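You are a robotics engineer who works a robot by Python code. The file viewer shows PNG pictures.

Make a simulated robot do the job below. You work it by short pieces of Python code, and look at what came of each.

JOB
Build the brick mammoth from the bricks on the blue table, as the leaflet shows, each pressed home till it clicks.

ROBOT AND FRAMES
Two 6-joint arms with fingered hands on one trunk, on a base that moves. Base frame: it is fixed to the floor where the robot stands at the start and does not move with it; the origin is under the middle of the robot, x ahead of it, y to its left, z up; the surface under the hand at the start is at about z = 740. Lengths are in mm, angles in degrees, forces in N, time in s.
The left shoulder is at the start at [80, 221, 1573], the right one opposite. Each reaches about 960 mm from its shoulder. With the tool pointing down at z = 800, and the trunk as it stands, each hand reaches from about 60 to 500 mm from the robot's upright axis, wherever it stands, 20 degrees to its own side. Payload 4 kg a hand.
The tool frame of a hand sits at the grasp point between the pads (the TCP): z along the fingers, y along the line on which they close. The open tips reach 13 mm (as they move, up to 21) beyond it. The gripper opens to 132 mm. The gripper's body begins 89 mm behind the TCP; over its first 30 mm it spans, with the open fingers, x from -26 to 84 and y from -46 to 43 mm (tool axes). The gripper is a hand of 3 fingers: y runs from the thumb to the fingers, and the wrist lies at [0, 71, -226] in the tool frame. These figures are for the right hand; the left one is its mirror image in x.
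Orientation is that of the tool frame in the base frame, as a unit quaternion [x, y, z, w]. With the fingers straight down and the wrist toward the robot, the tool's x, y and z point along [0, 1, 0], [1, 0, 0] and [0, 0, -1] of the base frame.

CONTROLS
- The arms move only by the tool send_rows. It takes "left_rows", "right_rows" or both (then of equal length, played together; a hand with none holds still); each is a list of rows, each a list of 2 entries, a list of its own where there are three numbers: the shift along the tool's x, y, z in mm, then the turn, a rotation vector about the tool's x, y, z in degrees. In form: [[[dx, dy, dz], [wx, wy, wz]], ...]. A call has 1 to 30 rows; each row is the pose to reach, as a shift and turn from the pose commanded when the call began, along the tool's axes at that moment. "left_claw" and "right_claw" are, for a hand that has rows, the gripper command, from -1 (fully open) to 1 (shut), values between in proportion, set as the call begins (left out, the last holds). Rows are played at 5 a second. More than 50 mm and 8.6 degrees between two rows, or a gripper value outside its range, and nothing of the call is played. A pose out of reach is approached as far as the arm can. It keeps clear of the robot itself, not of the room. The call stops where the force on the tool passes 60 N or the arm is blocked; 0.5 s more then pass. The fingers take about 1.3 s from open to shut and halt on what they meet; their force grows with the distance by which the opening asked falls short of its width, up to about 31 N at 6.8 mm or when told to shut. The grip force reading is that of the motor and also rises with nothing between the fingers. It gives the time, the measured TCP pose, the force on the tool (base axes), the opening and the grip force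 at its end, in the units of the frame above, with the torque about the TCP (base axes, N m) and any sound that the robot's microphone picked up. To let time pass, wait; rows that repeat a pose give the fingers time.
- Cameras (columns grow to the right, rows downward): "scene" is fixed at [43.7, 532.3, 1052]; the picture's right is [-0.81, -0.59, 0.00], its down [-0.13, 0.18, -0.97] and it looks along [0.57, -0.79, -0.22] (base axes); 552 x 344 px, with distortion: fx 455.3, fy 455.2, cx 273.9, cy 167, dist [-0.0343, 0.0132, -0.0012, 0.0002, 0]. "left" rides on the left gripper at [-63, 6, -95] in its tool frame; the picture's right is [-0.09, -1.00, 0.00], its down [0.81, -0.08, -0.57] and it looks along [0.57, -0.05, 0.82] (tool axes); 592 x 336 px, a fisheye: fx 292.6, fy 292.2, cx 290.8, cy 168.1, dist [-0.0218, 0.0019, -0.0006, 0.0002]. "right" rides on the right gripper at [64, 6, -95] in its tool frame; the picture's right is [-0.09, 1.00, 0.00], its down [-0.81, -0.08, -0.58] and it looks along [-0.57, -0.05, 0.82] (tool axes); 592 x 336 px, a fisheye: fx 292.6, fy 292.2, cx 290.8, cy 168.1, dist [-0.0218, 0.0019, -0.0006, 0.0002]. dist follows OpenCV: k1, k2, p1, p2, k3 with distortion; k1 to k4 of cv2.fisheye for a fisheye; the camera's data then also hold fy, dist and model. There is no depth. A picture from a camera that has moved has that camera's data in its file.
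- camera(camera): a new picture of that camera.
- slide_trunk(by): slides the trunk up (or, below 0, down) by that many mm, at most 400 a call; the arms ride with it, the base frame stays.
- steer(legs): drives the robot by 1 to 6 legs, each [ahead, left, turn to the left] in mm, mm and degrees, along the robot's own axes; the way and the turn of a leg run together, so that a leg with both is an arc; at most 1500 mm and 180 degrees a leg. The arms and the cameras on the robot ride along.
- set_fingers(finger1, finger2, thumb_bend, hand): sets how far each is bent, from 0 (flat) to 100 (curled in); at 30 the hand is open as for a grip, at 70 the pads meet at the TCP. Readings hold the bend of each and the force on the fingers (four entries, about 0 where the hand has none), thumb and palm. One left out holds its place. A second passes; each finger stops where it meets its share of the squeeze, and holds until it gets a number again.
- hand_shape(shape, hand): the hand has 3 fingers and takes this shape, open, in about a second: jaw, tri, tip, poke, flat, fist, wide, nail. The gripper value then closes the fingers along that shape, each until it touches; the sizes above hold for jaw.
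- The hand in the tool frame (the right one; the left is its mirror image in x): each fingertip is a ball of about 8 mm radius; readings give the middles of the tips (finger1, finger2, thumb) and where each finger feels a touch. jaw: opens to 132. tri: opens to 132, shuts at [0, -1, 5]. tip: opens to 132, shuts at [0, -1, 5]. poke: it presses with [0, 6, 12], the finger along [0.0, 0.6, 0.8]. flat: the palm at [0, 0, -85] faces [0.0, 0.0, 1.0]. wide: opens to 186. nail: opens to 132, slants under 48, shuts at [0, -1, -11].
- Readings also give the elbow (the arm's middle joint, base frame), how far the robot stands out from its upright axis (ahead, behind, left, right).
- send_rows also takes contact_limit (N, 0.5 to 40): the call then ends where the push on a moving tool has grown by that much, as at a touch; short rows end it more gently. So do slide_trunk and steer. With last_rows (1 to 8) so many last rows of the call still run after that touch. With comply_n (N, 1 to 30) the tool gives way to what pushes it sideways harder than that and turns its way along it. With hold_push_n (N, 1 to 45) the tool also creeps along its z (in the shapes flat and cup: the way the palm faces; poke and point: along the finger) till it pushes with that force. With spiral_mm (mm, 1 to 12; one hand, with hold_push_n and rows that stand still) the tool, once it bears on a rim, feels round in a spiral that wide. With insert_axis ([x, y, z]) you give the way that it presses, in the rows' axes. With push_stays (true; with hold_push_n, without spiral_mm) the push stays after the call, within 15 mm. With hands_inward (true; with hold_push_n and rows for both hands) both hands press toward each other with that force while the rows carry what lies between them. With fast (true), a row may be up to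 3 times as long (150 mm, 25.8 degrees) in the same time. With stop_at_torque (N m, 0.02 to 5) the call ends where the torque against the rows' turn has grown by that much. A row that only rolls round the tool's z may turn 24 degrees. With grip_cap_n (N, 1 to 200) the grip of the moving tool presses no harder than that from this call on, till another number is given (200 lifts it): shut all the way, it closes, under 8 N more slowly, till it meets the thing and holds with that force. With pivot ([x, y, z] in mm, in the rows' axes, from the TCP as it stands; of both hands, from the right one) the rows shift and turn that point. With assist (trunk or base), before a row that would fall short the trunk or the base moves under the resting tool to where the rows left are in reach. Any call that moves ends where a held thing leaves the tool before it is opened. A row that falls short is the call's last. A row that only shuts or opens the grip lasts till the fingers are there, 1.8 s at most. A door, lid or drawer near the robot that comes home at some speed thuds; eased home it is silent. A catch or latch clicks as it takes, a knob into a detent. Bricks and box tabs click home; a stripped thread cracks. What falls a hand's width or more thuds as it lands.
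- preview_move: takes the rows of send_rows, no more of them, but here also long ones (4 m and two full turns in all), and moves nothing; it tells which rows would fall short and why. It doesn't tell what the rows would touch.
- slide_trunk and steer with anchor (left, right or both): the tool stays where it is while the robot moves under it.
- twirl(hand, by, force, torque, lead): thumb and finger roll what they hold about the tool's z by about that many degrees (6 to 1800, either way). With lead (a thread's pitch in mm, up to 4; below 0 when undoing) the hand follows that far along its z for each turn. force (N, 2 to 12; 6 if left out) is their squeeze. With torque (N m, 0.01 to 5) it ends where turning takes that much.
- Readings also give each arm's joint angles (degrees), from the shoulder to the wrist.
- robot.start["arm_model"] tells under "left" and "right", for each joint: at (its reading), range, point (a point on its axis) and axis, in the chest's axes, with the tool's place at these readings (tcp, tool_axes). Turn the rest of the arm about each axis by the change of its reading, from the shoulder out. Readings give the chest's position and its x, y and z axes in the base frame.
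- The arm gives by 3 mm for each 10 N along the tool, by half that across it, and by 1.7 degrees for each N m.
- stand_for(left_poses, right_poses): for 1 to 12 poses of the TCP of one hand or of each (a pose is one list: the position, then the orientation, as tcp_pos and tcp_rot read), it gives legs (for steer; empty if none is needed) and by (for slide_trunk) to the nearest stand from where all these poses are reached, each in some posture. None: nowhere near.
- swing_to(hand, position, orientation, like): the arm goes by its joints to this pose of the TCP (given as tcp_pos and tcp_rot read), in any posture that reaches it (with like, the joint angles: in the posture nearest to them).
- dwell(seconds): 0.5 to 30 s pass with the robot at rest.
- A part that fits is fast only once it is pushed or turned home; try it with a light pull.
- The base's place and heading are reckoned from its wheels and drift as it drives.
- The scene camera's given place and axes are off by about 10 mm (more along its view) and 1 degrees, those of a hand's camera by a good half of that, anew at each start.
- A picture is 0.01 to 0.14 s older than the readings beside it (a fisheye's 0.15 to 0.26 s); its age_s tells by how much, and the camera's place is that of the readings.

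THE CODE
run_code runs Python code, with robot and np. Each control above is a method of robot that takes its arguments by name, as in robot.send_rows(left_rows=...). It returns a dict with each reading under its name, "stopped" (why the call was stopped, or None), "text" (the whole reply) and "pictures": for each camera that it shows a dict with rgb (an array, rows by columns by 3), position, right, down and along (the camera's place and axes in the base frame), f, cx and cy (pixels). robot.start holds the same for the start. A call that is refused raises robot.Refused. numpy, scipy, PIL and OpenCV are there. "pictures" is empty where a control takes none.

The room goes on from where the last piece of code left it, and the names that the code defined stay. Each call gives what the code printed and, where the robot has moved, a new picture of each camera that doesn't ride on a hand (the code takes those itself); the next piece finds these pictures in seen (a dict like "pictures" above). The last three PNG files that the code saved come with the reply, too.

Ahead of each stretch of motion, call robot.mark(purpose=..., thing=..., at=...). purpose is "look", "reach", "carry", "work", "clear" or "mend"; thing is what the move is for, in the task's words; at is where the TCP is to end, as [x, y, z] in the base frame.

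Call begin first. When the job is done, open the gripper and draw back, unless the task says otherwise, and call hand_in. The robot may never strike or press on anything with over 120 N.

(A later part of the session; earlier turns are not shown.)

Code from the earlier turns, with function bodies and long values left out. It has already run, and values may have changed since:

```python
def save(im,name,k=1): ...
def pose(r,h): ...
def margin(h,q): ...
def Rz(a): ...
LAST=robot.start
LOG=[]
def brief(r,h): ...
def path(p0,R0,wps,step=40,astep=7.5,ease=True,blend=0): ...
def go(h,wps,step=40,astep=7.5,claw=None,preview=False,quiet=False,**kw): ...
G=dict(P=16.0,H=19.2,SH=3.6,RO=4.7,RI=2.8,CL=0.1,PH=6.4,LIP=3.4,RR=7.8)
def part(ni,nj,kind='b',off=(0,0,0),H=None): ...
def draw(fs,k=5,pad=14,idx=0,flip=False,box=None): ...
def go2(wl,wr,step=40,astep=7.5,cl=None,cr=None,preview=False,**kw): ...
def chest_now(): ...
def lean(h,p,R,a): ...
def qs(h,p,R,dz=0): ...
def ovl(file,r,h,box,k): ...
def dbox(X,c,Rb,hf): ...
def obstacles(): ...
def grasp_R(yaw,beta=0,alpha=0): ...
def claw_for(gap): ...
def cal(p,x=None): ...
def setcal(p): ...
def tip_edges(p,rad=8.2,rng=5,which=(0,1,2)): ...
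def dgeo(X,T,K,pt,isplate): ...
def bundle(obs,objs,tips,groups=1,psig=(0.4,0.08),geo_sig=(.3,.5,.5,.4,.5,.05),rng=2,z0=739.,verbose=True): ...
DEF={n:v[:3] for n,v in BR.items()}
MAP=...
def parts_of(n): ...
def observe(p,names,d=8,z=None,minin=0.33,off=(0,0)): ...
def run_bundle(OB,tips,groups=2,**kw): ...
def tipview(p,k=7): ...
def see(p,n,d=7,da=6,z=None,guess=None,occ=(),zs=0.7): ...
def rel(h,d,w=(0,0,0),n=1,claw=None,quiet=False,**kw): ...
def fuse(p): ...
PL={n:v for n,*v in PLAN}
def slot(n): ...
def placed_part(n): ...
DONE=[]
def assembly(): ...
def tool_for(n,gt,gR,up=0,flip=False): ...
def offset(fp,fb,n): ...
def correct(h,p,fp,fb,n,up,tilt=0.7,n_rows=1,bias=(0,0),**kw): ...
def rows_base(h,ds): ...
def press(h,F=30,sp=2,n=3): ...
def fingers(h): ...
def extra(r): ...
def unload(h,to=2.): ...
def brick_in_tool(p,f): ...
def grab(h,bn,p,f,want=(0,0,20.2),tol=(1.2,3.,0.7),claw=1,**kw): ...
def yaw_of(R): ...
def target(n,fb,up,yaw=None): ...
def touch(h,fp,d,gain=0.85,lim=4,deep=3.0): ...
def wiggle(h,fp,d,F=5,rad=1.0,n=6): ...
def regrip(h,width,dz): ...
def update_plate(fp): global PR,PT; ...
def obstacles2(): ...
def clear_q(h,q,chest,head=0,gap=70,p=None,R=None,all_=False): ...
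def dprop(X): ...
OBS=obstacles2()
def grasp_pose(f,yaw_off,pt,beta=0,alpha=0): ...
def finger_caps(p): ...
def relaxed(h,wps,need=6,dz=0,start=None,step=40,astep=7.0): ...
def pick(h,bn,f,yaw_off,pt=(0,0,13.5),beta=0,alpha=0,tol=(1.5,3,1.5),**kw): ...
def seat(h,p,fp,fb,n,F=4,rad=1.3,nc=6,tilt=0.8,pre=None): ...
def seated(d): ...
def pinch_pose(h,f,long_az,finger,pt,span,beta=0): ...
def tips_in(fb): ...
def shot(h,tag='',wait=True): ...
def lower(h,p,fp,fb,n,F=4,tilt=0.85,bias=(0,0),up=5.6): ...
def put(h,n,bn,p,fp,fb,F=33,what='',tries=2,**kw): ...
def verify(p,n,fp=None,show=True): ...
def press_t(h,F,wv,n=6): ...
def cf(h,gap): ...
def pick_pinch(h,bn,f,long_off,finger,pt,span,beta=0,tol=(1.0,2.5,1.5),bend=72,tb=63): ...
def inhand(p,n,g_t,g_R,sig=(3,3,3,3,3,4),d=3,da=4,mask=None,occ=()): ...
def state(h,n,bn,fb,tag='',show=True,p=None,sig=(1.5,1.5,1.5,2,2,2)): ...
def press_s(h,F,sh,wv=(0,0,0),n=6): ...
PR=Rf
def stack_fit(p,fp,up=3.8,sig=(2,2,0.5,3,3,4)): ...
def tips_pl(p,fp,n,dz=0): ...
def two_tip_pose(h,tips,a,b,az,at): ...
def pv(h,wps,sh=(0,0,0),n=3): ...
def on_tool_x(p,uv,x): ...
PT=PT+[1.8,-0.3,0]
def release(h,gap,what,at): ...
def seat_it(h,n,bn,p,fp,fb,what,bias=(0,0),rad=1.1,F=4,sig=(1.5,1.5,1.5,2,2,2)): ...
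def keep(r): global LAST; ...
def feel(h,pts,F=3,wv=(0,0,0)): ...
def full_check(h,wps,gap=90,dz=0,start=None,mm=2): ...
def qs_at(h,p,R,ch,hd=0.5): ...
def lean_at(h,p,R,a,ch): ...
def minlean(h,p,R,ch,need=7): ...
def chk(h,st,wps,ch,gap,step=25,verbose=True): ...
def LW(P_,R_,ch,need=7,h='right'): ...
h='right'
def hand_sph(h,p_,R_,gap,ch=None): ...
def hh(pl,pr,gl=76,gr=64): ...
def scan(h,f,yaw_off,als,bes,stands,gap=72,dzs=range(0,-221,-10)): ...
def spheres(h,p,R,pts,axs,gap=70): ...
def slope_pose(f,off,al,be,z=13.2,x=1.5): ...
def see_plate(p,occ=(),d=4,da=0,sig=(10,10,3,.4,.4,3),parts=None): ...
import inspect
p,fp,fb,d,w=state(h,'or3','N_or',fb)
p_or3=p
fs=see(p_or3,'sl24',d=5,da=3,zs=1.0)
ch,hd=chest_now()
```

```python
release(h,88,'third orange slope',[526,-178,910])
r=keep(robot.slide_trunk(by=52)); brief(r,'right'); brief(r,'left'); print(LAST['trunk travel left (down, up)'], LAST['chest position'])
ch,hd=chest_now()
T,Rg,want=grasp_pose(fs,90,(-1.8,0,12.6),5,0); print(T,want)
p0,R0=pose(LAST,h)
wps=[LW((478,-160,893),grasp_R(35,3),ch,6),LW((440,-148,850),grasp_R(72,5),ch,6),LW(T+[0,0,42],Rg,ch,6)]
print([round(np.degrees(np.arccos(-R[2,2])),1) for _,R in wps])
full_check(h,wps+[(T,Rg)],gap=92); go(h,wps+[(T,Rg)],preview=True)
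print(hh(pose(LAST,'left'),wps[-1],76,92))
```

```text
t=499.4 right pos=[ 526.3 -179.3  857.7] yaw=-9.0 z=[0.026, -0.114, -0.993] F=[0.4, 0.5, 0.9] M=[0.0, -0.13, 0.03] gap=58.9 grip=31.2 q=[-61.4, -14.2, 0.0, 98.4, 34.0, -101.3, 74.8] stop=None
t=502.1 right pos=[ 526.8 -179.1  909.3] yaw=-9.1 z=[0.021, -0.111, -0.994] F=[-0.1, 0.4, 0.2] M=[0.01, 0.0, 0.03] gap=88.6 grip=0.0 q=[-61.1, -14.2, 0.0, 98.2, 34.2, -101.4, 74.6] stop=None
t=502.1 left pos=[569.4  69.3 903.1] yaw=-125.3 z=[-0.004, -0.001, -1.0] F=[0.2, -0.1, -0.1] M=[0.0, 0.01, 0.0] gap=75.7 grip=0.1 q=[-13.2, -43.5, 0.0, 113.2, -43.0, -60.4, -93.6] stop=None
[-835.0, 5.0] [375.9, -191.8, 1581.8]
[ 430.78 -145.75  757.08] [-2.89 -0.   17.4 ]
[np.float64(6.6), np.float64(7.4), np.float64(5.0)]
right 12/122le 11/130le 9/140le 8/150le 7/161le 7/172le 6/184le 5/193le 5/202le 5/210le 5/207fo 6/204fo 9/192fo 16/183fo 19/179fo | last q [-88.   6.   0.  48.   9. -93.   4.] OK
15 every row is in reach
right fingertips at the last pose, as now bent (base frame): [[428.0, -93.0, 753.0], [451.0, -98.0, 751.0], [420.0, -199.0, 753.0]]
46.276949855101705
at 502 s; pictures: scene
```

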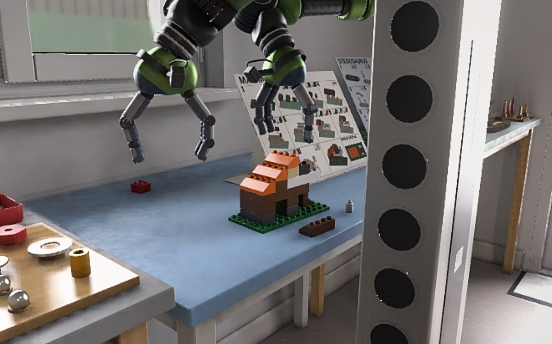

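```python
def model_boxes(extra_=()):
    B=[(PT+[0,0,3.2+2.2],PR,np.array([96,48,5.4]))]
    for n in list(DONE)+list(extra_):
        c,i,j,a,b,l,k,s=PL[n]; B.append((PT+PR@(slot(n)+[0,0,11.8]),PR,np.array([a*8,b*8,11.8])))
    return B
def mclear(h,wps,gap,start=None,held=None,step=12):
    st=start or pose(LAST,h); out=[]
    for p_,R_ in path(*st,wps,step=step):
        X,r=hand_sph(h,p_,R_,gap)
        if held is not None: X=np.vstack([X,p_+held@R_.T]); r=np.r_[r,np.zeros(len(held))]
        out.append(int(min((dbox(X,*b)-r).min() for b in model_boxes())))
    print('model clearance',out); return min(out)
mclear(h,wps+[(T,Rg)],92)
```

```text
model clearance [31, 26, 24, 21, 19, 19, 21, 22, 17, 14, 21, 34, 39, 40, 41, 38, 32, 25, 20, 17, 16]
at 502 s; pictures: none, as the robot has not moved
```

```python
robot.mark(purpose='reach',thing='brown 2x4 slope',at=T.tolist())
go(h,wps,step=30)
p=shot(h,'sl24_pre'); f=see(p,'sl24',d=4,da=3,zs=1.0); save(draw(f,3,box=(100,0,492,336)),'a.png')
```

```text
t=505.7 right pos=[ 429.  -145.6  797.4] yaw=79.5 z=[-0.083, 0.018, -0.996] F=[0.2, -0.6, -1.0] M=[0.02, -0.02, -0.01] gap=88.6 grip=0.1 q=[-89.1, 0.6, 0.0, 63.3, 10.3, -102.8, 6.8] stop=None
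sl24: t=[ 432.83 -146.67  739.62] yaw=-10.41 dx=[-0.29  0.32  0.12 -0.01 -0.09 -0.93] sd=[0.14 0.1  0.32 0.19 0.18 0.24] med=0.23 inl=0.63 n=294
at 506 s; pictures: scene, a.png
```

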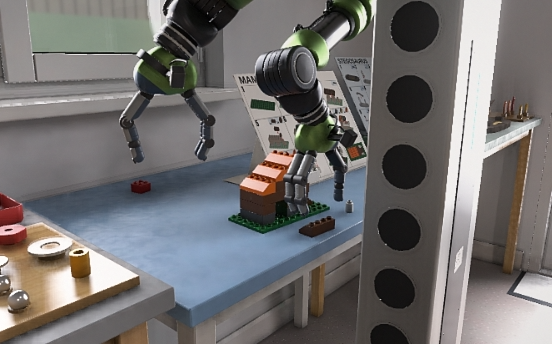

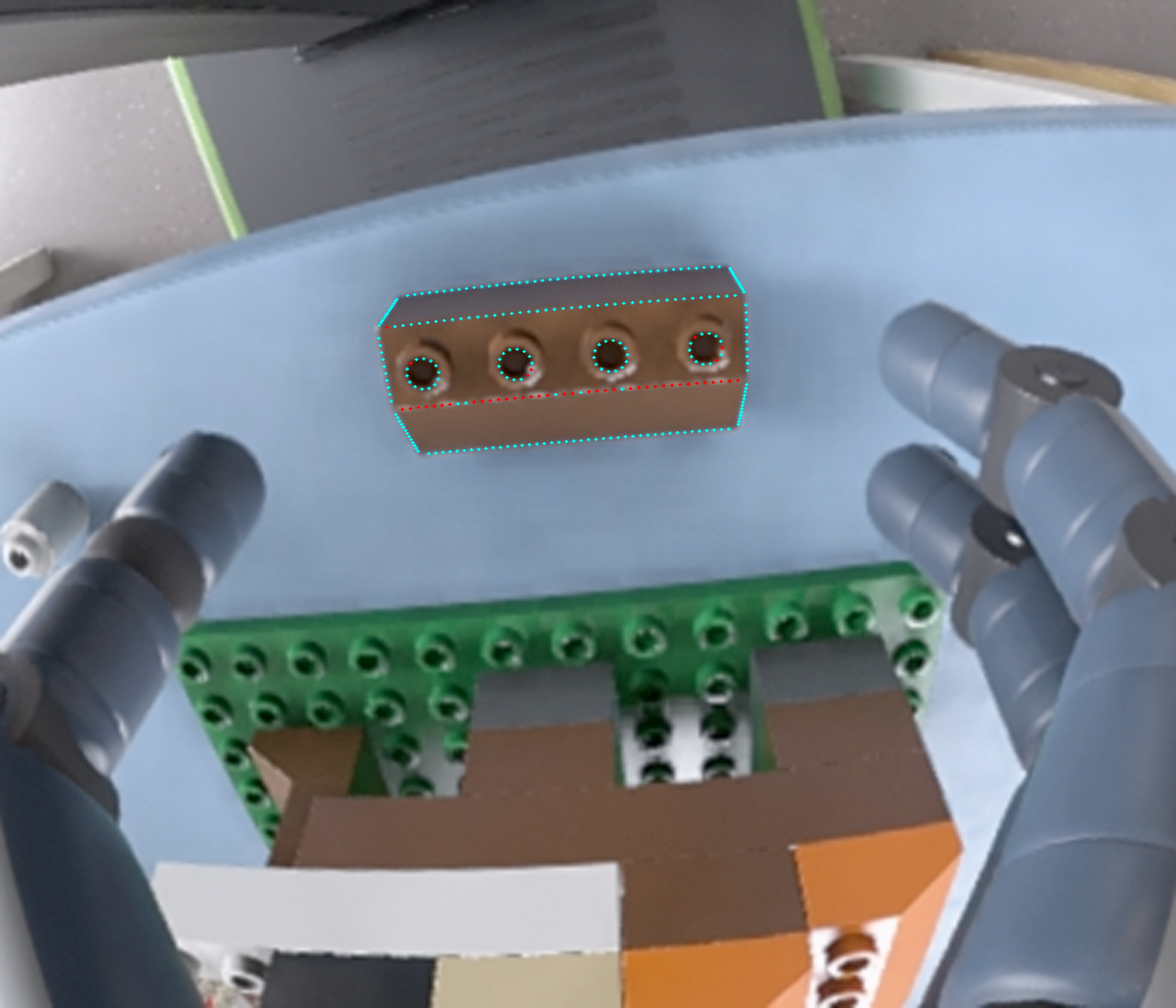

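```python
fb=pick(h,'sl24',f,90,pt=(-1.8,0,12.7),beta=5,alpha=-1,tol=(1.2,3,1.0)); tips_in(fb)
```

```text
t=507.3 right pos=[ 430.8 -146.9  757.1] yaw=79.5 z=[-0.081, 0.032, -0.996] F=[0.9, -0.4, 0.5] M=[0.01, 0.02, -0.03] gap=88.6 grip=0.0 q=[-88.8, 5.2, 0.0, 49.2, 9.8, -92.6, 4.8] stop=None
sl24: t=[ 432.48 -147.36  740.1 ] yaw=-10.54 dx=[-0.35  0.31  0.6  -0.01 -0.16 -0.13] sd=[0.11 0.09 0.21 0.18 0.17 0.22] med=0.35 inl=0.54 n=294
want [-2.9  -0.22 17.49]
brick in tool [-3.15  0.66 15.86]
t=508.3 right pos=[ 431.7 -147.7  758.2] yaw=79.5 z=[-0.081, 0.032, -0.996] F=[-0.3, -0.1, -1.0] M=[0.01, 0.01, -0.02] gap=88.6 grip=0.0 q=[-88.7, 4.9, 0.0, 50.0, 9.8, -93.1, 4.8] stop=None
t=510.1 right pos=[ 432.  -147.6  758.3] yaw=79.5 z=[-0.081, 0.032, -0.996] F=[0.3, -0.9, 1.0] M=[0.0, 0.0, -0.01] gap=57.5 grip=31.3 q=[-88.6, 4.8, 0.0, 50.0, 9.7, -93.1, 4.8] stop=None
   tips [[11.9, 38.0, 4.9], [-11.4, 38.1, 4.8], [0.2, -35.8, 3.1]] bend [52.0, 52.0, 52.0] ff [15.5, 14.8, 0.0, 0.0, 30.4, 0.0] touch [[11.3, 32.7, 4.7], [-10.3, 33.2, 6.3], [-0.1, -31.1, 3.2]]
in hand sl24: t=[-2.32  0.26 16.79] tilt=[-0.51  1.12] yaw=-9.78 sd=[0.14 0.16 0.28 0.45 0.31 0.27] med=0.28 inl=0.56 n=258
tips in brick [[-12.5, 37.4, 14.5], [10.7, 37.3, 12.3], [-1.7, -36.5, 12.7]]
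at 511 s; pictures: scene, b.png
```

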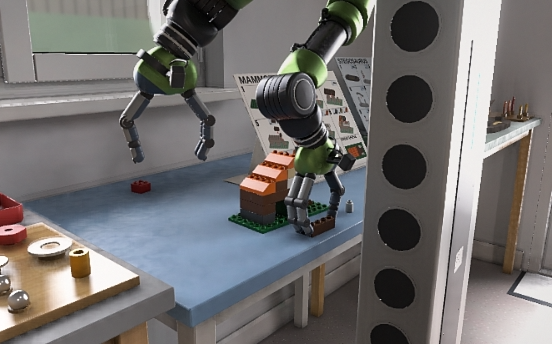

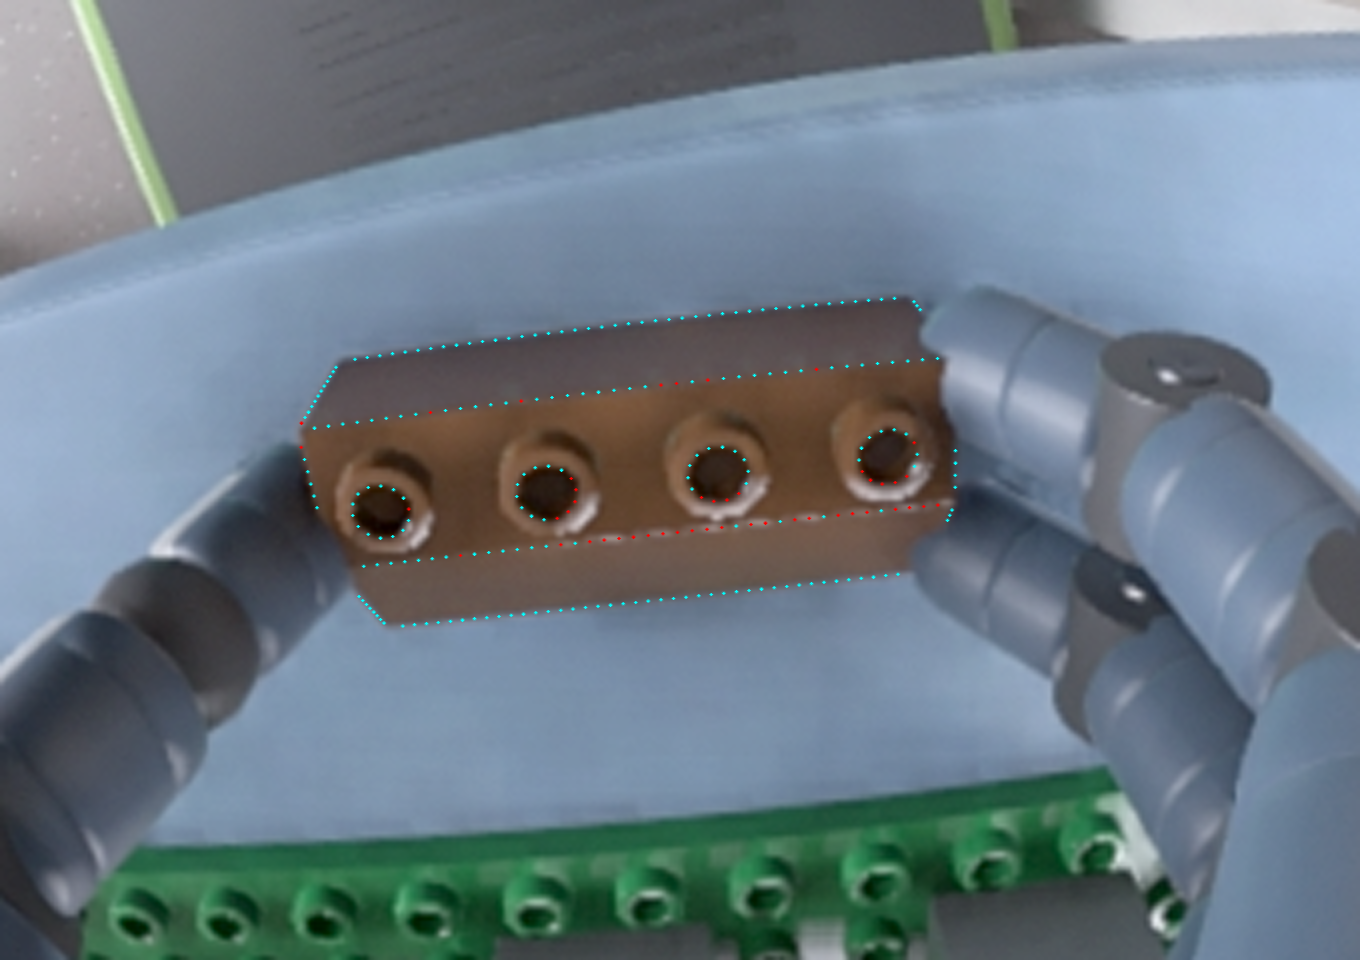

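```python
Tp,Rp=target('sl24',fb,7.5)
ch,hd=chest_now(); p0,R0=pose(LAST,h)
off=PR@[3.0,0,0]
held=np.array([[x,y,z] for x in (-16,0,16) for y in (-32,-16,0,16,32) for z in (0,6.2)]+[[x,y,19.2] for x in (-16,0) for y in (-32,0,32)])@fb['gR'].T+fb['gt']
wps=[(p0+[-2,0,35],R0),LW((436,-158,850),grasp_R(68,5),ch,6),LW((470,-195,890),grasp_R(28,5),ch,6),(Tp+PR@[8,-8,0]+[0,0,16],Rp),(Tp+off,Rp)]
print([round(np.degrees(np.arccos(-R[2,2])),1) for _,R in wps])
full_check(h,wps,gap=60); mclear(h,wps,60,held=held); r=go(h,wps,preview=True)
```

```text
target [ 527.42 -208.07  866.32] -10.2
[np.float64(5.0), np.float64(7.6), np.float64(5.0), np.float64(5.9), np.float64(5.9)]
right 17/185fo 11/195fo 7/206fo 6/206le 6/196le 6/187le 6/177le 7/168le 8/159le 11/147le 14/135le 17/124le 20/113le 23/104le 24/90le | last q [-51. -22.   0.  96.  35. -91.  54.] OK
model clearance [16, 20, 26, 32, 38, 40, 37, 35, 33, 23, 13, 3, 0, 3, 5, 4, 3, 2, 3, 7, 1, 1]
15 every row is in reach
right fingertips at the last pose, as now bent (base frame): [[568.0, -205.0, 865.0], [564.0, -228.0, 863.0], [493.0, -204.0, 864.0]]
at 511 s; pictures: scene
```

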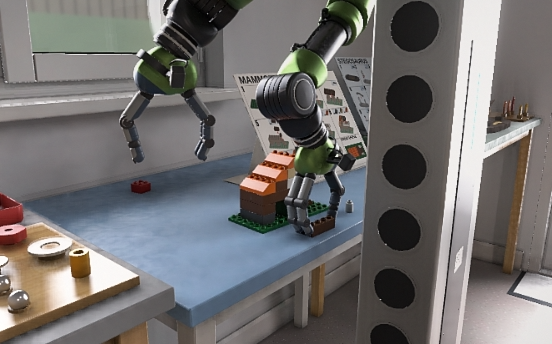

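```python
wps=[(p0+[-2,0,35],R0),LW((434,-165,850),grasp_R(66,5),ch,6),LW((455,-205,897),grasp_R(30,5),ch,6),(Tp+PR@[13,-16,0]+[0,0,24],Rp),(Tp+PR@[7,0,0]+[0,0,8],Rp),(Tp+PR@[3.5,0,0],Rp)]
ok=full_check(h,wps,gap=60); m=mclear(h,wps,60,held=held); r=go(h,wps,preview=True)
```

```text
right 17/185fo 11/194fo 6/205fo 5/204le 5/195le 6/187le 6/180le 7/174le 9/163le 12/152le 15/140le 18/129le 21/119le 23/103le 24/90le | last q [-51. -22.   0.  96.  35. -91.  54.] OK
model clearance [16, 21, 27, 33, 39, 39, 36, 34, 31, 21, 16, 10, 9, 16, 15, 11, 10, 10, 12, 13, 9, 4, 1]
15 every row is in reach
right fingertips at the last pose, as now bent (base frame): [[568.0, -205.0, 865.0], [564.0, -229.0, 863.0], [493.0, -204.0, 864.0]]
at 511 s; pictures: scene
```

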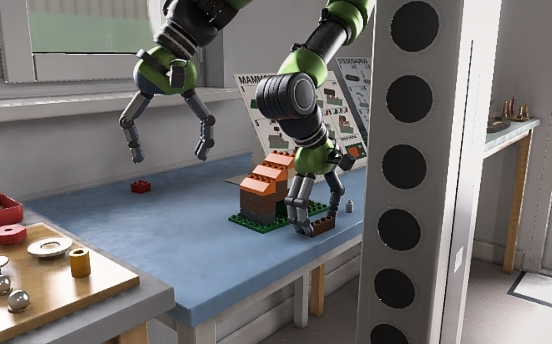

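```python
robot.mark(purpose='carry',thing='brown 2x4 slope',at=(Tp-[0,0,7.5]).tolist())
wps[-1]=(Tp+PR@[4,0,0]+[0,0,1],Rp)
go(h,wps,step=30)
p,fp,fb,d,w=state(h,'sl24','sl24',fb,tag='sl24_over'); tips_in(fb)
```

```text
t=514.4 right pos=[ 527.2 -213.4  868.9] yaw=-10.3 z=[0.048, 0.092, -0.995] F=[-0.3, 0.7, 0.1] M=[0.0, 0.03, -0.01] gap=57.7 grip=31.2 q=[-51.5, -22.6, 0.0, 97.4, 35.7, -90.5, 55.2] stop=None
plate: t=[ 532.98 -177.63  740.13] yaw=-99.41 dx=[-0.38 -0.32  0.63 -0.08  0.2   0.02] sd=[0.43 0.19 0.18 0.11 0.23 0.09] med=0.38 inl=0.51 n=732
in hand sl24: t=[-2.02  0.3  17.08] tilt=[ 0.56 -1.08] yaw=-99.73 sd=[0.18 0.14 0.3  0.32 0.52 0.28] med=0.32 inl=0.52 n=258
offset i,j,up [5.01 1.57 8.59] turn [-0.55  1.08 -0.31]
tips in brick [[-12.5, 37.2, 15.0], [11.9, 36.6, 13.6], [-1.4, -36.7, 12.5]]
at 515 s; pictures: scene, a.png
```

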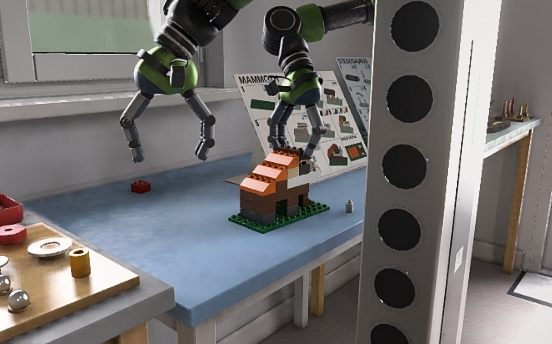

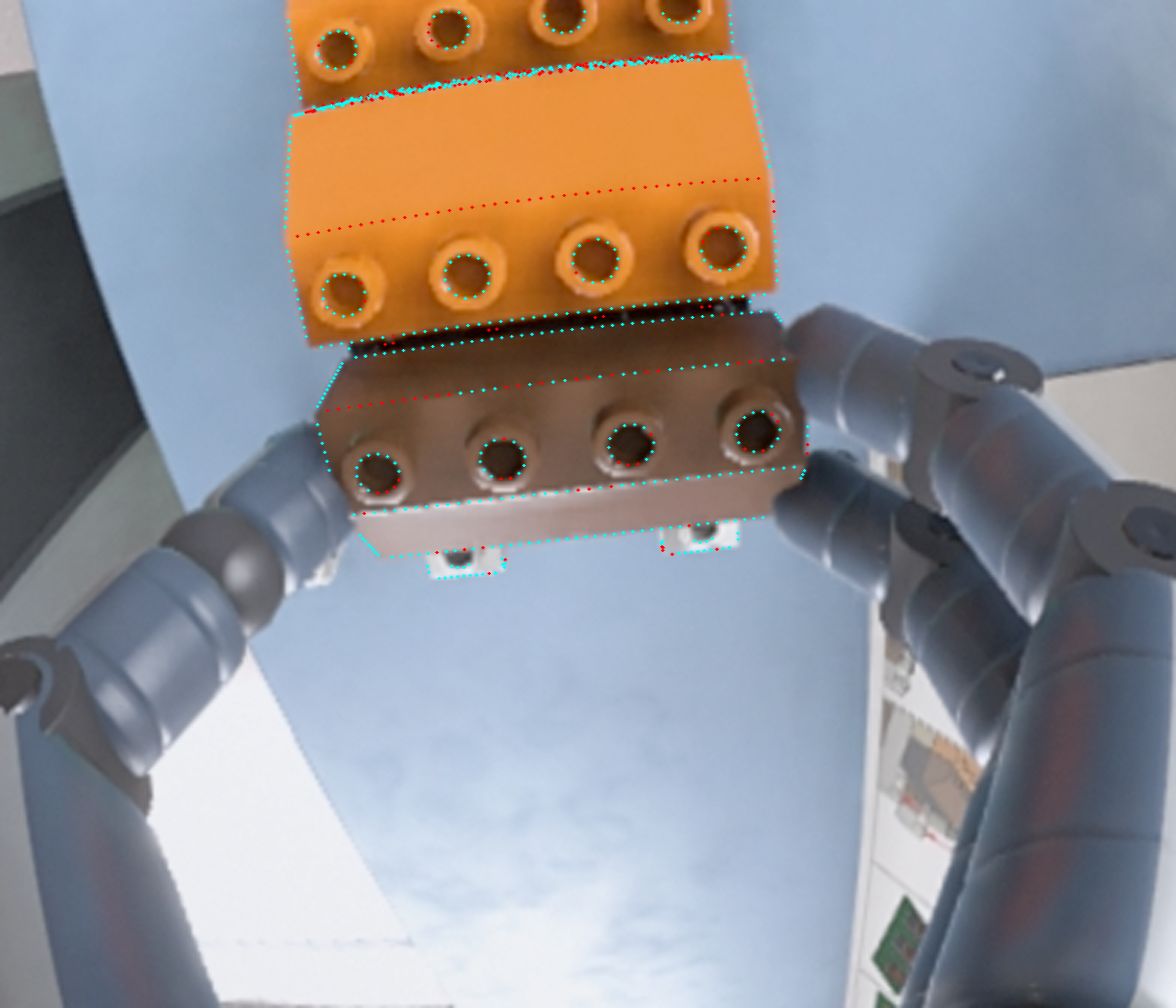

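```python
fingers(h)
p,fp,fb,d,w=seat_it(h,'sl24','sl24',p,fp,fb,'brown 2x4 slope',bias=(0.2,0)); fingers(h); tips_in(fb)
```

```text
tips [[11.9, 38.0, 4.9], [-12.5, 37.6, 4.2], [0.2, -35.8, 3.1]] bend [52.0, 52.0, 52.0] ff [15.7, 15.0, 0.1, 0.0, 31.6, 0.0] touch [[11.1, 32.9, 4.6], [-11.5, 32.7, 5.9], [0.2, -31.7, 2.3]]
offset i,j,up [5.01 1.57 8.59] turn [-0.55  1.08 -0.31]
offset i,j,up [5.01 1.57 8.59] turn [-0.55  1.08 -0.31]
t=516.1 right pos=[ 527.4 -205.6  863.3] yaw=-9.8 z=[0.053, 0.074, -0.996] F=[0.8, -0.7, 3.2] M=[-0.05, -0.11, -0.07] gap=57.5 grip=31.2 q=[-53.9, -21.3, 0.0, 95.8, 35.3, -89.6, 57.2] stop=None
plate: t=[ 533.2  -176.02  739.72] yaw=-99.28 dx=[-0.58  0.01 -1.28 -0.06  0.19  0.13] sd=[0.39 0.28 0.19 0.14 0.21 0.1 ] med=0.39 inl=0.36 n=526
in hand sl24: t=[-2.65  0.08 17.13] tilt=[0.13 1.06] yaw=-99.32 sd=[0.21 0.25 0.37 0.34 0.53 0.36] med=0.23 inl=0.53 n=200
offset i,j,up [-0.07 -0.82  4.08] turn [ 0.22 -0.98 -0.04]
offset i,j,up [-0.07 -0.82  4.08] turn [ 0.22 -0.98 -0.04]
t=518.8 right pos=[ 527.3 -207.7  863.5] yaw=-9.9 z=[0.057, 0.082, -0.995] F=[0.4, -0.1, 4.2] M=[-0.04, 0.01, 0.02] gap=57.2 grip=31.0 q=[-53.4, -21.6, 0.0, 95.8, 35.4, -89.2, 56.3] stop=None
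plate: t=[ 532.88 -176.65  739.74] yaw=-99.28 dx=[-0.32 -0.63 -1.26 -0.23  0.19 -0.  ] sd=[0.38 0.28 0.2  0.15 0.21 0.1 ] med=0.41 inl=0.40 n=529
in hand sl24: t=[-2.53 -0.05 17.23] tilt=[0.04 0.3 ] yaw=-99.23 sd=[0.24 0.25 0.38 0.34 0.61 0.39] med=0.23 inl=0.52 n=199
offset i,j,up [ 0.28 -0.11  3.51] turn [ 0.16 -0.05  0.05]
SEATED
   tips [[11.4, 36.6, 6.0], [-11.9, 38.1, 4.9], [0.2, -35.8, 3.1]] bend [52.0, 52.0, 52.0] ff [16.2, 16.3, 0.0, 0.1, 32.4, 0.1] touch [[11.3, 33.4, 4.4], [-11.6, 33.4, 5.5], [0.5, -31.2, 3.1]]
tips in brick [[-12.3, 36.2, 14.0], [11.0, 37.5, 12.9], [-1.8, -36.3, 12.8]]
at 519 s; pictures: scene, a.png
```

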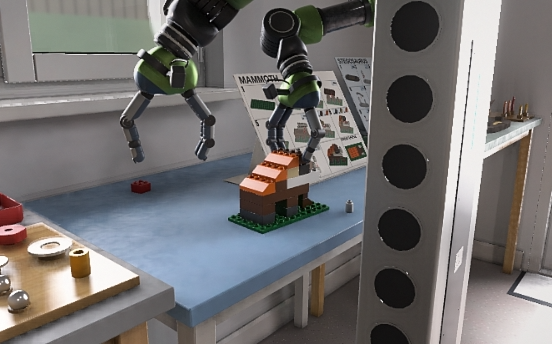

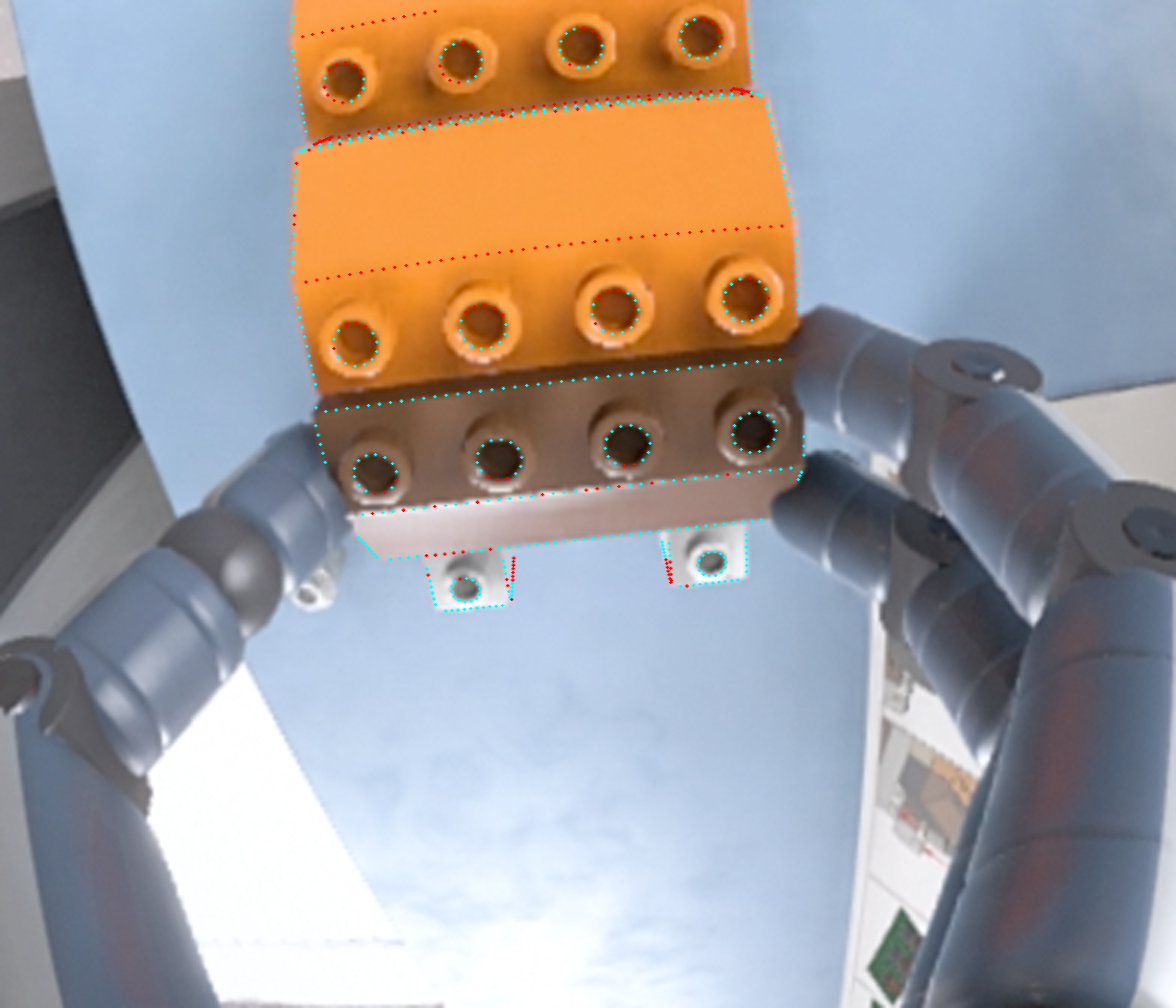

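```python
r=press_s(h,33,[0,0,0])
p,fp,fb,d,w=state(h,'sl24','sl24',fb)
```

```text
!! 520.2 heard: click
t=520.2 right pos=[ 528.  -206.7  857.5] yaw=-9.8 z=[0.057, 0.09, -0.994] F=[-0.9, -3.7, 31.2] M=[0.0, 0.01, 0.06] gap=57.7 grip=31.0 q=[-53.4, -21.2, 0.0, 94.5, 35.5, -88.4, 55.5] stop=None
   > heard: click
   tips [[12.1, 38.2, 4.5], [-12.6, 37.1, 4.8], [0.2, -35.8, 3.1]] bend [52.0, 52.0, 52.0] ff [17.9, 18.1, 0.0, 0.0, 37.0, 0.1] touch [[12.2, 33.1, 5.1], [-11.2, 32.7, 4.5], [0.2, -29.9, 3.0]]
plate: t=[ 533.09 -176.69  739.76] yaw=-99.31 dx=[-0.59 -0.84 -2.74 -0.17  0.28 -0.03] sd=[0.36 0.24 0.16 0.12 0.19 0.09] med=0.43 inl=0.40 n=610
in hand sl24: t=[-2.95  0.46 15.45] tilt=[0.34 1.43] yaw=-99.29 sd=[0.19 0.24 0.36 0.35 0.49 0.38] med=0.20 inl=0.58 n=162
offset i,j,up [ 0.3  -0.08 -0.2 ] turn [ 0.15 -1.25  0.01]
at 520 s; pictures: scene, a.png
```

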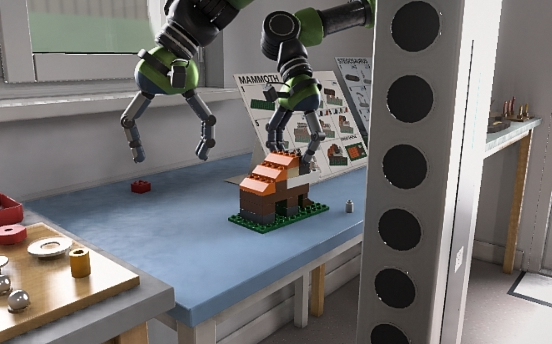

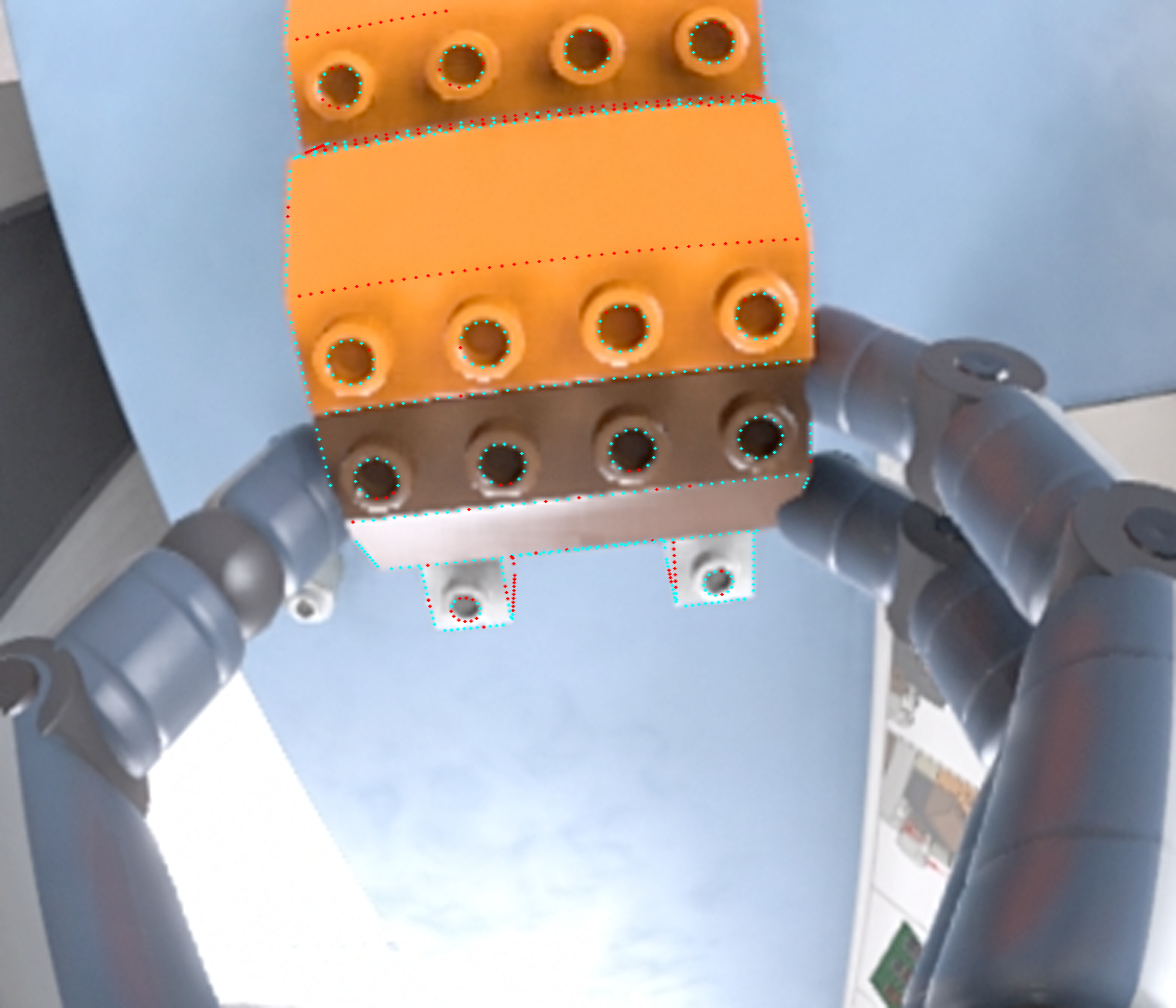

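```python
DONE.append('sl24'); update_plate(fp); p_sl=p
print(type(LOG),len(LOG))
seen_=set()
for r in LOG:
    for hh_ in ('left','right'):
        s=r.get(hh_+'_shape'); 
        if s is None: continue
        key=(s,tuple(int(round(b/4)) for b in r[hh_+'_bend']))
        if key in seen_: continue
        seen_.add(key); print(hh_,r['t'],s,r[hh_+'_bend'],r[hh_+'_finger_gap'],r[hh_+'_fingertips'],r[hh_+'_finger forces'],r.get(hh_+'_touch'))
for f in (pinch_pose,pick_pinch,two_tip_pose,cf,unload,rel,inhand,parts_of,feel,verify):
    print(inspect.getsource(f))
```

```text
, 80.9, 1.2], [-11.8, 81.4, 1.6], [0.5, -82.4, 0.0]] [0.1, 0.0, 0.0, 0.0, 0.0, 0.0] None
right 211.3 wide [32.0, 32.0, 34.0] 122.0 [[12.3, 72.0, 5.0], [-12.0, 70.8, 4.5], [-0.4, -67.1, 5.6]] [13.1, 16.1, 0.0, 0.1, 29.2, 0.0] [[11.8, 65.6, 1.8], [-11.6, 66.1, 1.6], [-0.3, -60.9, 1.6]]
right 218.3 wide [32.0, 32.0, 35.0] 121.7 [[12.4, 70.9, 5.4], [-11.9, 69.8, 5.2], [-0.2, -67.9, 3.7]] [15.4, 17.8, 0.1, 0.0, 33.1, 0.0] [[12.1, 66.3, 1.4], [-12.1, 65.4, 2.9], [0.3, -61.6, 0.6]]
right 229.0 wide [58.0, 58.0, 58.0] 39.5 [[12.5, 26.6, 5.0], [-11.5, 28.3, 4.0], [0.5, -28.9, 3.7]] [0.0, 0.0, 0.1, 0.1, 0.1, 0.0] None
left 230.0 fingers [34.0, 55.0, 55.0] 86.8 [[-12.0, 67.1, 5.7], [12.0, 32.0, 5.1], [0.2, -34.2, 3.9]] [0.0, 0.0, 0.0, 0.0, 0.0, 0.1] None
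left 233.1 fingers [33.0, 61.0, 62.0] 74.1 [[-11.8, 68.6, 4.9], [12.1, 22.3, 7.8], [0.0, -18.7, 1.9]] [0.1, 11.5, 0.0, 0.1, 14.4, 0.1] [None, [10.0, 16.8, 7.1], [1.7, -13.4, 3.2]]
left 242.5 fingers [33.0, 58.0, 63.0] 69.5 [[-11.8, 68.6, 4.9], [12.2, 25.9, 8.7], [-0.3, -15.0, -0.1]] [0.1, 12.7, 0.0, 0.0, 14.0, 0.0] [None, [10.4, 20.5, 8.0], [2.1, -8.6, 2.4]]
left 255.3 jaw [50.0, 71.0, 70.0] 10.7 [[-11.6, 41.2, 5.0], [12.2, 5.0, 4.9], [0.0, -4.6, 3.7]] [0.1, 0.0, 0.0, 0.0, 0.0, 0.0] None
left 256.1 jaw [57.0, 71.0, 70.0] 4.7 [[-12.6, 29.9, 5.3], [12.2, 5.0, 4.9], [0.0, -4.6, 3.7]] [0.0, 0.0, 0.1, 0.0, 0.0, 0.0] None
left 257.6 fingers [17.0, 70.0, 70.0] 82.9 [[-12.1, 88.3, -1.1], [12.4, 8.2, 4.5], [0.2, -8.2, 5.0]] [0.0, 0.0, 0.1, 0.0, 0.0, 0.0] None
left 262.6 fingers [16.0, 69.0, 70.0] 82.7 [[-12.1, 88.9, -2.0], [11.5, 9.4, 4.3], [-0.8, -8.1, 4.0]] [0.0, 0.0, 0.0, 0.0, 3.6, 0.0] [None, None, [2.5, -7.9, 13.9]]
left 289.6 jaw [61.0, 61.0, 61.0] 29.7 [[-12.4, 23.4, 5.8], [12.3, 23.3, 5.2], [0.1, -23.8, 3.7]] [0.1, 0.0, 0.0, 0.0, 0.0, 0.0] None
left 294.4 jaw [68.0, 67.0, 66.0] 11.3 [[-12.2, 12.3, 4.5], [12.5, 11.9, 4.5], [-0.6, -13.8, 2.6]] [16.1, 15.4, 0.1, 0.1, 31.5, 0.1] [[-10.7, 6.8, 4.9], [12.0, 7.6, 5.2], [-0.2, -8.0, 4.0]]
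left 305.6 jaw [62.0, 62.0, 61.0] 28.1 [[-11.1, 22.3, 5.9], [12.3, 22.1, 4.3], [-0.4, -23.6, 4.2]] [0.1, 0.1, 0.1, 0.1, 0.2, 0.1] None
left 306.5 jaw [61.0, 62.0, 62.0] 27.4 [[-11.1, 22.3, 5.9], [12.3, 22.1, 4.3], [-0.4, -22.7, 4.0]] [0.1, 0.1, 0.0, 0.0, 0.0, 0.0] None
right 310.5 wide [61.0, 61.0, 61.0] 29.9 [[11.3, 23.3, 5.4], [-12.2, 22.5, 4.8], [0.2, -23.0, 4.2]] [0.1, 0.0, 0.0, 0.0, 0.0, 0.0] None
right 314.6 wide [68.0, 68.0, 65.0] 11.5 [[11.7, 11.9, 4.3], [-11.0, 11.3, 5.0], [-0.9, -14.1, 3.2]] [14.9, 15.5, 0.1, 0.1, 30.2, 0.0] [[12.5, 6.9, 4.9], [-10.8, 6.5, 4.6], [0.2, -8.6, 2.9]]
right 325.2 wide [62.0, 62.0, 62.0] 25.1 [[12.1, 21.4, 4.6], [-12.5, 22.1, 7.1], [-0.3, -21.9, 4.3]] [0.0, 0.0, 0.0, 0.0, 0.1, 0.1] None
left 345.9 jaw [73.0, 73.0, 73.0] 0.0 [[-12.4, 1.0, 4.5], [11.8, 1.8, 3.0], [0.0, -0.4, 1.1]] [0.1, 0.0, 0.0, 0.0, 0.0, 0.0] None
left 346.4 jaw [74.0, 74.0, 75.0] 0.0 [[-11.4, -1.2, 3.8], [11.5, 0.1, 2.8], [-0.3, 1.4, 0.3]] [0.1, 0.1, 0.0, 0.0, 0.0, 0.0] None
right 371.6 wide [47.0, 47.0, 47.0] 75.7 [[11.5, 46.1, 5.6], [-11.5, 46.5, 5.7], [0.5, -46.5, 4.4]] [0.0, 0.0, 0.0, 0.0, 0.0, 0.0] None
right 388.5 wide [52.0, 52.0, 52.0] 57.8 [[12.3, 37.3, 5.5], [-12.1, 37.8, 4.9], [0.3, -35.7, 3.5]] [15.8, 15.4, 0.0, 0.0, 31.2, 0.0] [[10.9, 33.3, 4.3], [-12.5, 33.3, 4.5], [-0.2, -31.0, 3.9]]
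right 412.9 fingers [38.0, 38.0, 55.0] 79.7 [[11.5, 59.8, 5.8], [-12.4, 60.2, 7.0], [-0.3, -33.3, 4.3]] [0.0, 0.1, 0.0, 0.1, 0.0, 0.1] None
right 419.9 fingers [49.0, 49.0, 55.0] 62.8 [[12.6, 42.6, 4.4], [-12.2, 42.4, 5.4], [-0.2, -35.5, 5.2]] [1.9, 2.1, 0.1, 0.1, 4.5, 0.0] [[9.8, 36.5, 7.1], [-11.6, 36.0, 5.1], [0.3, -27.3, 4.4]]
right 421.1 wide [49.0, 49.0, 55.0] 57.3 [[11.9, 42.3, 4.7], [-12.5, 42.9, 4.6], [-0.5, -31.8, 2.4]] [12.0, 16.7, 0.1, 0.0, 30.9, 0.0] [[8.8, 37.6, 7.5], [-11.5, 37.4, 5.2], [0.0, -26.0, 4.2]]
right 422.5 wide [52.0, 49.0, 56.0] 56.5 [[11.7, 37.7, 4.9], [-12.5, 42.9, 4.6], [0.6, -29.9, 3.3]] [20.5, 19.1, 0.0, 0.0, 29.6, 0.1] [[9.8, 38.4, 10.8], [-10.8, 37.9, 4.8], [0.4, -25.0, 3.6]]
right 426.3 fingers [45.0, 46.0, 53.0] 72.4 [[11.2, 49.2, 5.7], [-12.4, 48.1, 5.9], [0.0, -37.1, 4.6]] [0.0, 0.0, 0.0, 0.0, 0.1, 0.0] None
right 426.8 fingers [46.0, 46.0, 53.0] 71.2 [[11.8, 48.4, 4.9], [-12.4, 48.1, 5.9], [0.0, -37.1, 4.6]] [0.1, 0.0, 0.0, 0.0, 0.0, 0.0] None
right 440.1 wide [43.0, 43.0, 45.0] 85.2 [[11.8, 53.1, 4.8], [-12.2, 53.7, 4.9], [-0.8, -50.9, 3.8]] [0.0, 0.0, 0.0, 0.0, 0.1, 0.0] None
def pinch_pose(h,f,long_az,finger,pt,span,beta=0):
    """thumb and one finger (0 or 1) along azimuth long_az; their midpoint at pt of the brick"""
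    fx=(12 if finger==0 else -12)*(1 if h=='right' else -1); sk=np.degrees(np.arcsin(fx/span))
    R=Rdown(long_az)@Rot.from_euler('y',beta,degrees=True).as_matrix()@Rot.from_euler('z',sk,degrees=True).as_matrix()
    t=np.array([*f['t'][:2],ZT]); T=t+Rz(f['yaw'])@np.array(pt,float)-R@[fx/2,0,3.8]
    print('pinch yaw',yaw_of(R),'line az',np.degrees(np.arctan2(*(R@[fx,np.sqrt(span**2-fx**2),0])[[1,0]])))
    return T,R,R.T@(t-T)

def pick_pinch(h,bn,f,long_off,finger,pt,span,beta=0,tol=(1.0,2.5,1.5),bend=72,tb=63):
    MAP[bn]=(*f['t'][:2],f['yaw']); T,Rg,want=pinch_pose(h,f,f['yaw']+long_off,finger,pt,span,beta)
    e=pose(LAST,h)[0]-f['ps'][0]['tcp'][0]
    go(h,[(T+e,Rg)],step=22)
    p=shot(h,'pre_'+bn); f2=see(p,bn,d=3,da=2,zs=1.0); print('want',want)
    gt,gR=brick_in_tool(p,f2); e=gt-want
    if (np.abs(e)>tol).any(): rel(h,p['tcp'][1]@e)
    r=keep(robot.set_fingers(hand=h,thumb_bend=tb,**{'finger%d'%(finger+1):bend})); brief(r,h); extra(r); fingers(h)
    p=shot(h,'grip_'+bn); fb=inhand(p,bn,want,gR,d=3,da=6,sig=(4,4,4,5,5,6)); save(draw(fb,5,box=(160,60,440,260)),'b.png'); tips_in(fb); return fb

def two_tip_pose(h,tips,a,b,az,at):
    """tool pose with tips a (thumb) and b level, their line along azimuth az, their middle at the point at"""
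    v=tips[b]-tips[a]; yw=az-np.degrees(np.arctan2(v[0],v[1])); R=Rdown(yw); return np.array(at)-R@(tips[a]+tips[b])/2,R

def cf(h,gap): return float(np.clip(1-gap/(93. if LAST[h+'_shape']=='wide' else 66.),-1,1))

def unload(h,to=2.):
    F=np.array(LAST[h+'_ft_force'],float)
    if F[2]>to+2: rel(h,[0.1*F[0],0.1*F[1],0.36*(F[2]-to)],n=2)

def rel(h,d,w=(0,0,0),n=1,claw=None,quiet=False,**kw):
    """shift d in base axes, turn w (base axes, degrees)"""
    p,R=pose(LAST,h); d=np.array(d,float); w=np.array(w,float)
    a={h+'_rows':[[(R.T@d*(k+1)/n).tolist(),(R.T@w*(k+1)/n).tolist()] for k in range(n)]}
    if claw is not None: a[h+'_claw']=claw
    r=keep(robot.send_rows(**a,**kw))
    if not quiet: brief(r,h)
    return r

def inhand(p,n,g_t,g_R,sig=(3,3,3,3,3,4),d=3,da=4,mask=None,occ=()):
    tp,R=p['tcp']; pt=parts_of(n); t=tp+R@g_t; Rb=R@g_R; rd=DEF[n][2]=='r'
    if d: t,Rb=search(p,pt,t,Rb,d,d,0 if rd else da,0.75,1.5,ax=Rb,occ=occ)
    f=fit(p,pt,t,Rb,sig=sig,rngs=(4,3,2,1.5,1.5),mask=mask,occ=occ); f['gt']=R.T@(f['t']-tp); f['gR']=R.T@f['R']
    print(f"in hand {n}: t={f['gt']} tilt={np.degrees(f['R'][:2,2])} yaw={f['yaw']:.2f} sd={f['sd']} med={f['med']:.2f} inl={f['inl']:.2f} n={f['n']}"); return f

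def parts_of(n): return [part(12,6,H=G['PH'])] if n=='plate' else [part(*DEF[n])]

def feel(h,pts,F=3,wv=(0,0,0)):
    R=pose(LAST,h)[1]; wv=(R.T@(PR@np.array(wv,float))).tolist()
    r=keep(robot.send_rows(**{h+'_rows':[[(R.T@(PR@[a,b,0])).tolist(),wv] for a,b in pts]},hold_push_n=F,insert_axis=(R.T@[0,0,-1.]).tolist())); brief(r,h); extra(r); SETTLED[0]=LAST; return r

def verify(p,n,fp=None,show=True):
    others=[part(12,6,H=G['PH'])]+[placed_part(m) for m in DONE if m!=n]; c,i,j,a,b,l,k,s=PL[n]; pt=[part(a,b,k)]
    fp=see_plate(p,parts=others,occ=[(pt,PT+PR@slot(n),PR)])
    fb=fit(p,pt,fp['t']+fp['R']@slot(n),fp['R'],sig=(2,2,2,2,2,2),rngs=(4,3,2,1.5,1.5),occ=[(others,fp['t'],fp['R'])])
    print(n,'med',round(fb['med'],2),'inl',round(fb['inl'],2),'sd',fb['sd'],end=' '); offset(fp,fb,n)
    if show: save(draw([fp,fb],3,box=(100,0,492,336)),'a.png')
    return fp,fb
at 520 s; pictures: none, as the robot has not moved
```

```python
import collections
print(collections.Counter((r.get('left_shape'),r.get('right_shape')) for r in LOG))
rows=[]
for r in LOG:
    for hh_ in ('left','right'):
        if hh_+'_bend' in r and max(r[hh_+'_finger forces'])<0.5:
            b=r[hh_+'_bend']; t=r[hh_+'_fingertips']
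            rows.append((0,b[0],t[0][1],t[0][2])); rows.append((0,b[1],t[1][1],t[1][2])); rows.append((1,b[2],t[2][1],t[2][2]))
rows=np.array(rows)
for k in (0,1):
    for b in sorted(set(rows[rows[:,0]==k,1])):
        m=(rows[:,0]==k)&(rows[:,1]==b)
        if b>=54: print(k,b,m.sum(),rows[m,2:].mean(0).round(1))
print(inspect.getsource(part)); print(G); print(DEF['F_rd'],DEF['P_rd'])
for n in PL: print(n,PL[n])
fr=see(p_sl,'F_rd',d=6,zs=1.0,occ=[(assembly(),fp['t'],fp['R'])]); save(draw(fr,6,box=(150,160,260,240)),'b.png')
```

```text
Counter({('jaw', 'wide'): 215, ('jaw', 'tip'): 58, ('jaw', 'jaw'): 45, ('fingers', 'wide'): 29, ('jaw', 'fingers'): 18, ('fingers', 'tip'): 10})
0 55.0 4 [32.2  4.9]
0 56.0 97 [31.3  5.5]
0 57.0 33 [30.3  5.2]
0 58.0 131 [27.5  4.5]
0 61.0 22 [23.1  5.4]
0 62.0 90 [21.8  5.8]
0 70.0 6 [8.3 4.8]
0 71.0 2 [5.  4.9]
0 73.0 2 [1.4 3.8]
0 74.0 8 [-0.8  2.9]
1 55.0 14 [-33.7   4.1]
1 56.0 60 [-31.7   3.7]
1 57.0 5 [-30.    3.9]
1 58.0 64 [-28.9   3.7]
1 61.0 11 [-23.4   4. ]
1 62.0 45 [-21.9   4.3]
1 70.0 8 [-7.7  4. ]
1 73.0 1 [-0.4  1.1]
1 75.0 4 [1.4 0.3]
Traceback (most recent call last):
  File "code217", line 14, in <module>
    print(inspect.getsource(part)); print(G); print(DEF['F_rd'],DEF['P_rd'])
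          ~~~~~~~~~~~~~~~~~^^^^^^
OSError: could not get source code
at 520 s; pictures: none, as the robot has not moved
```

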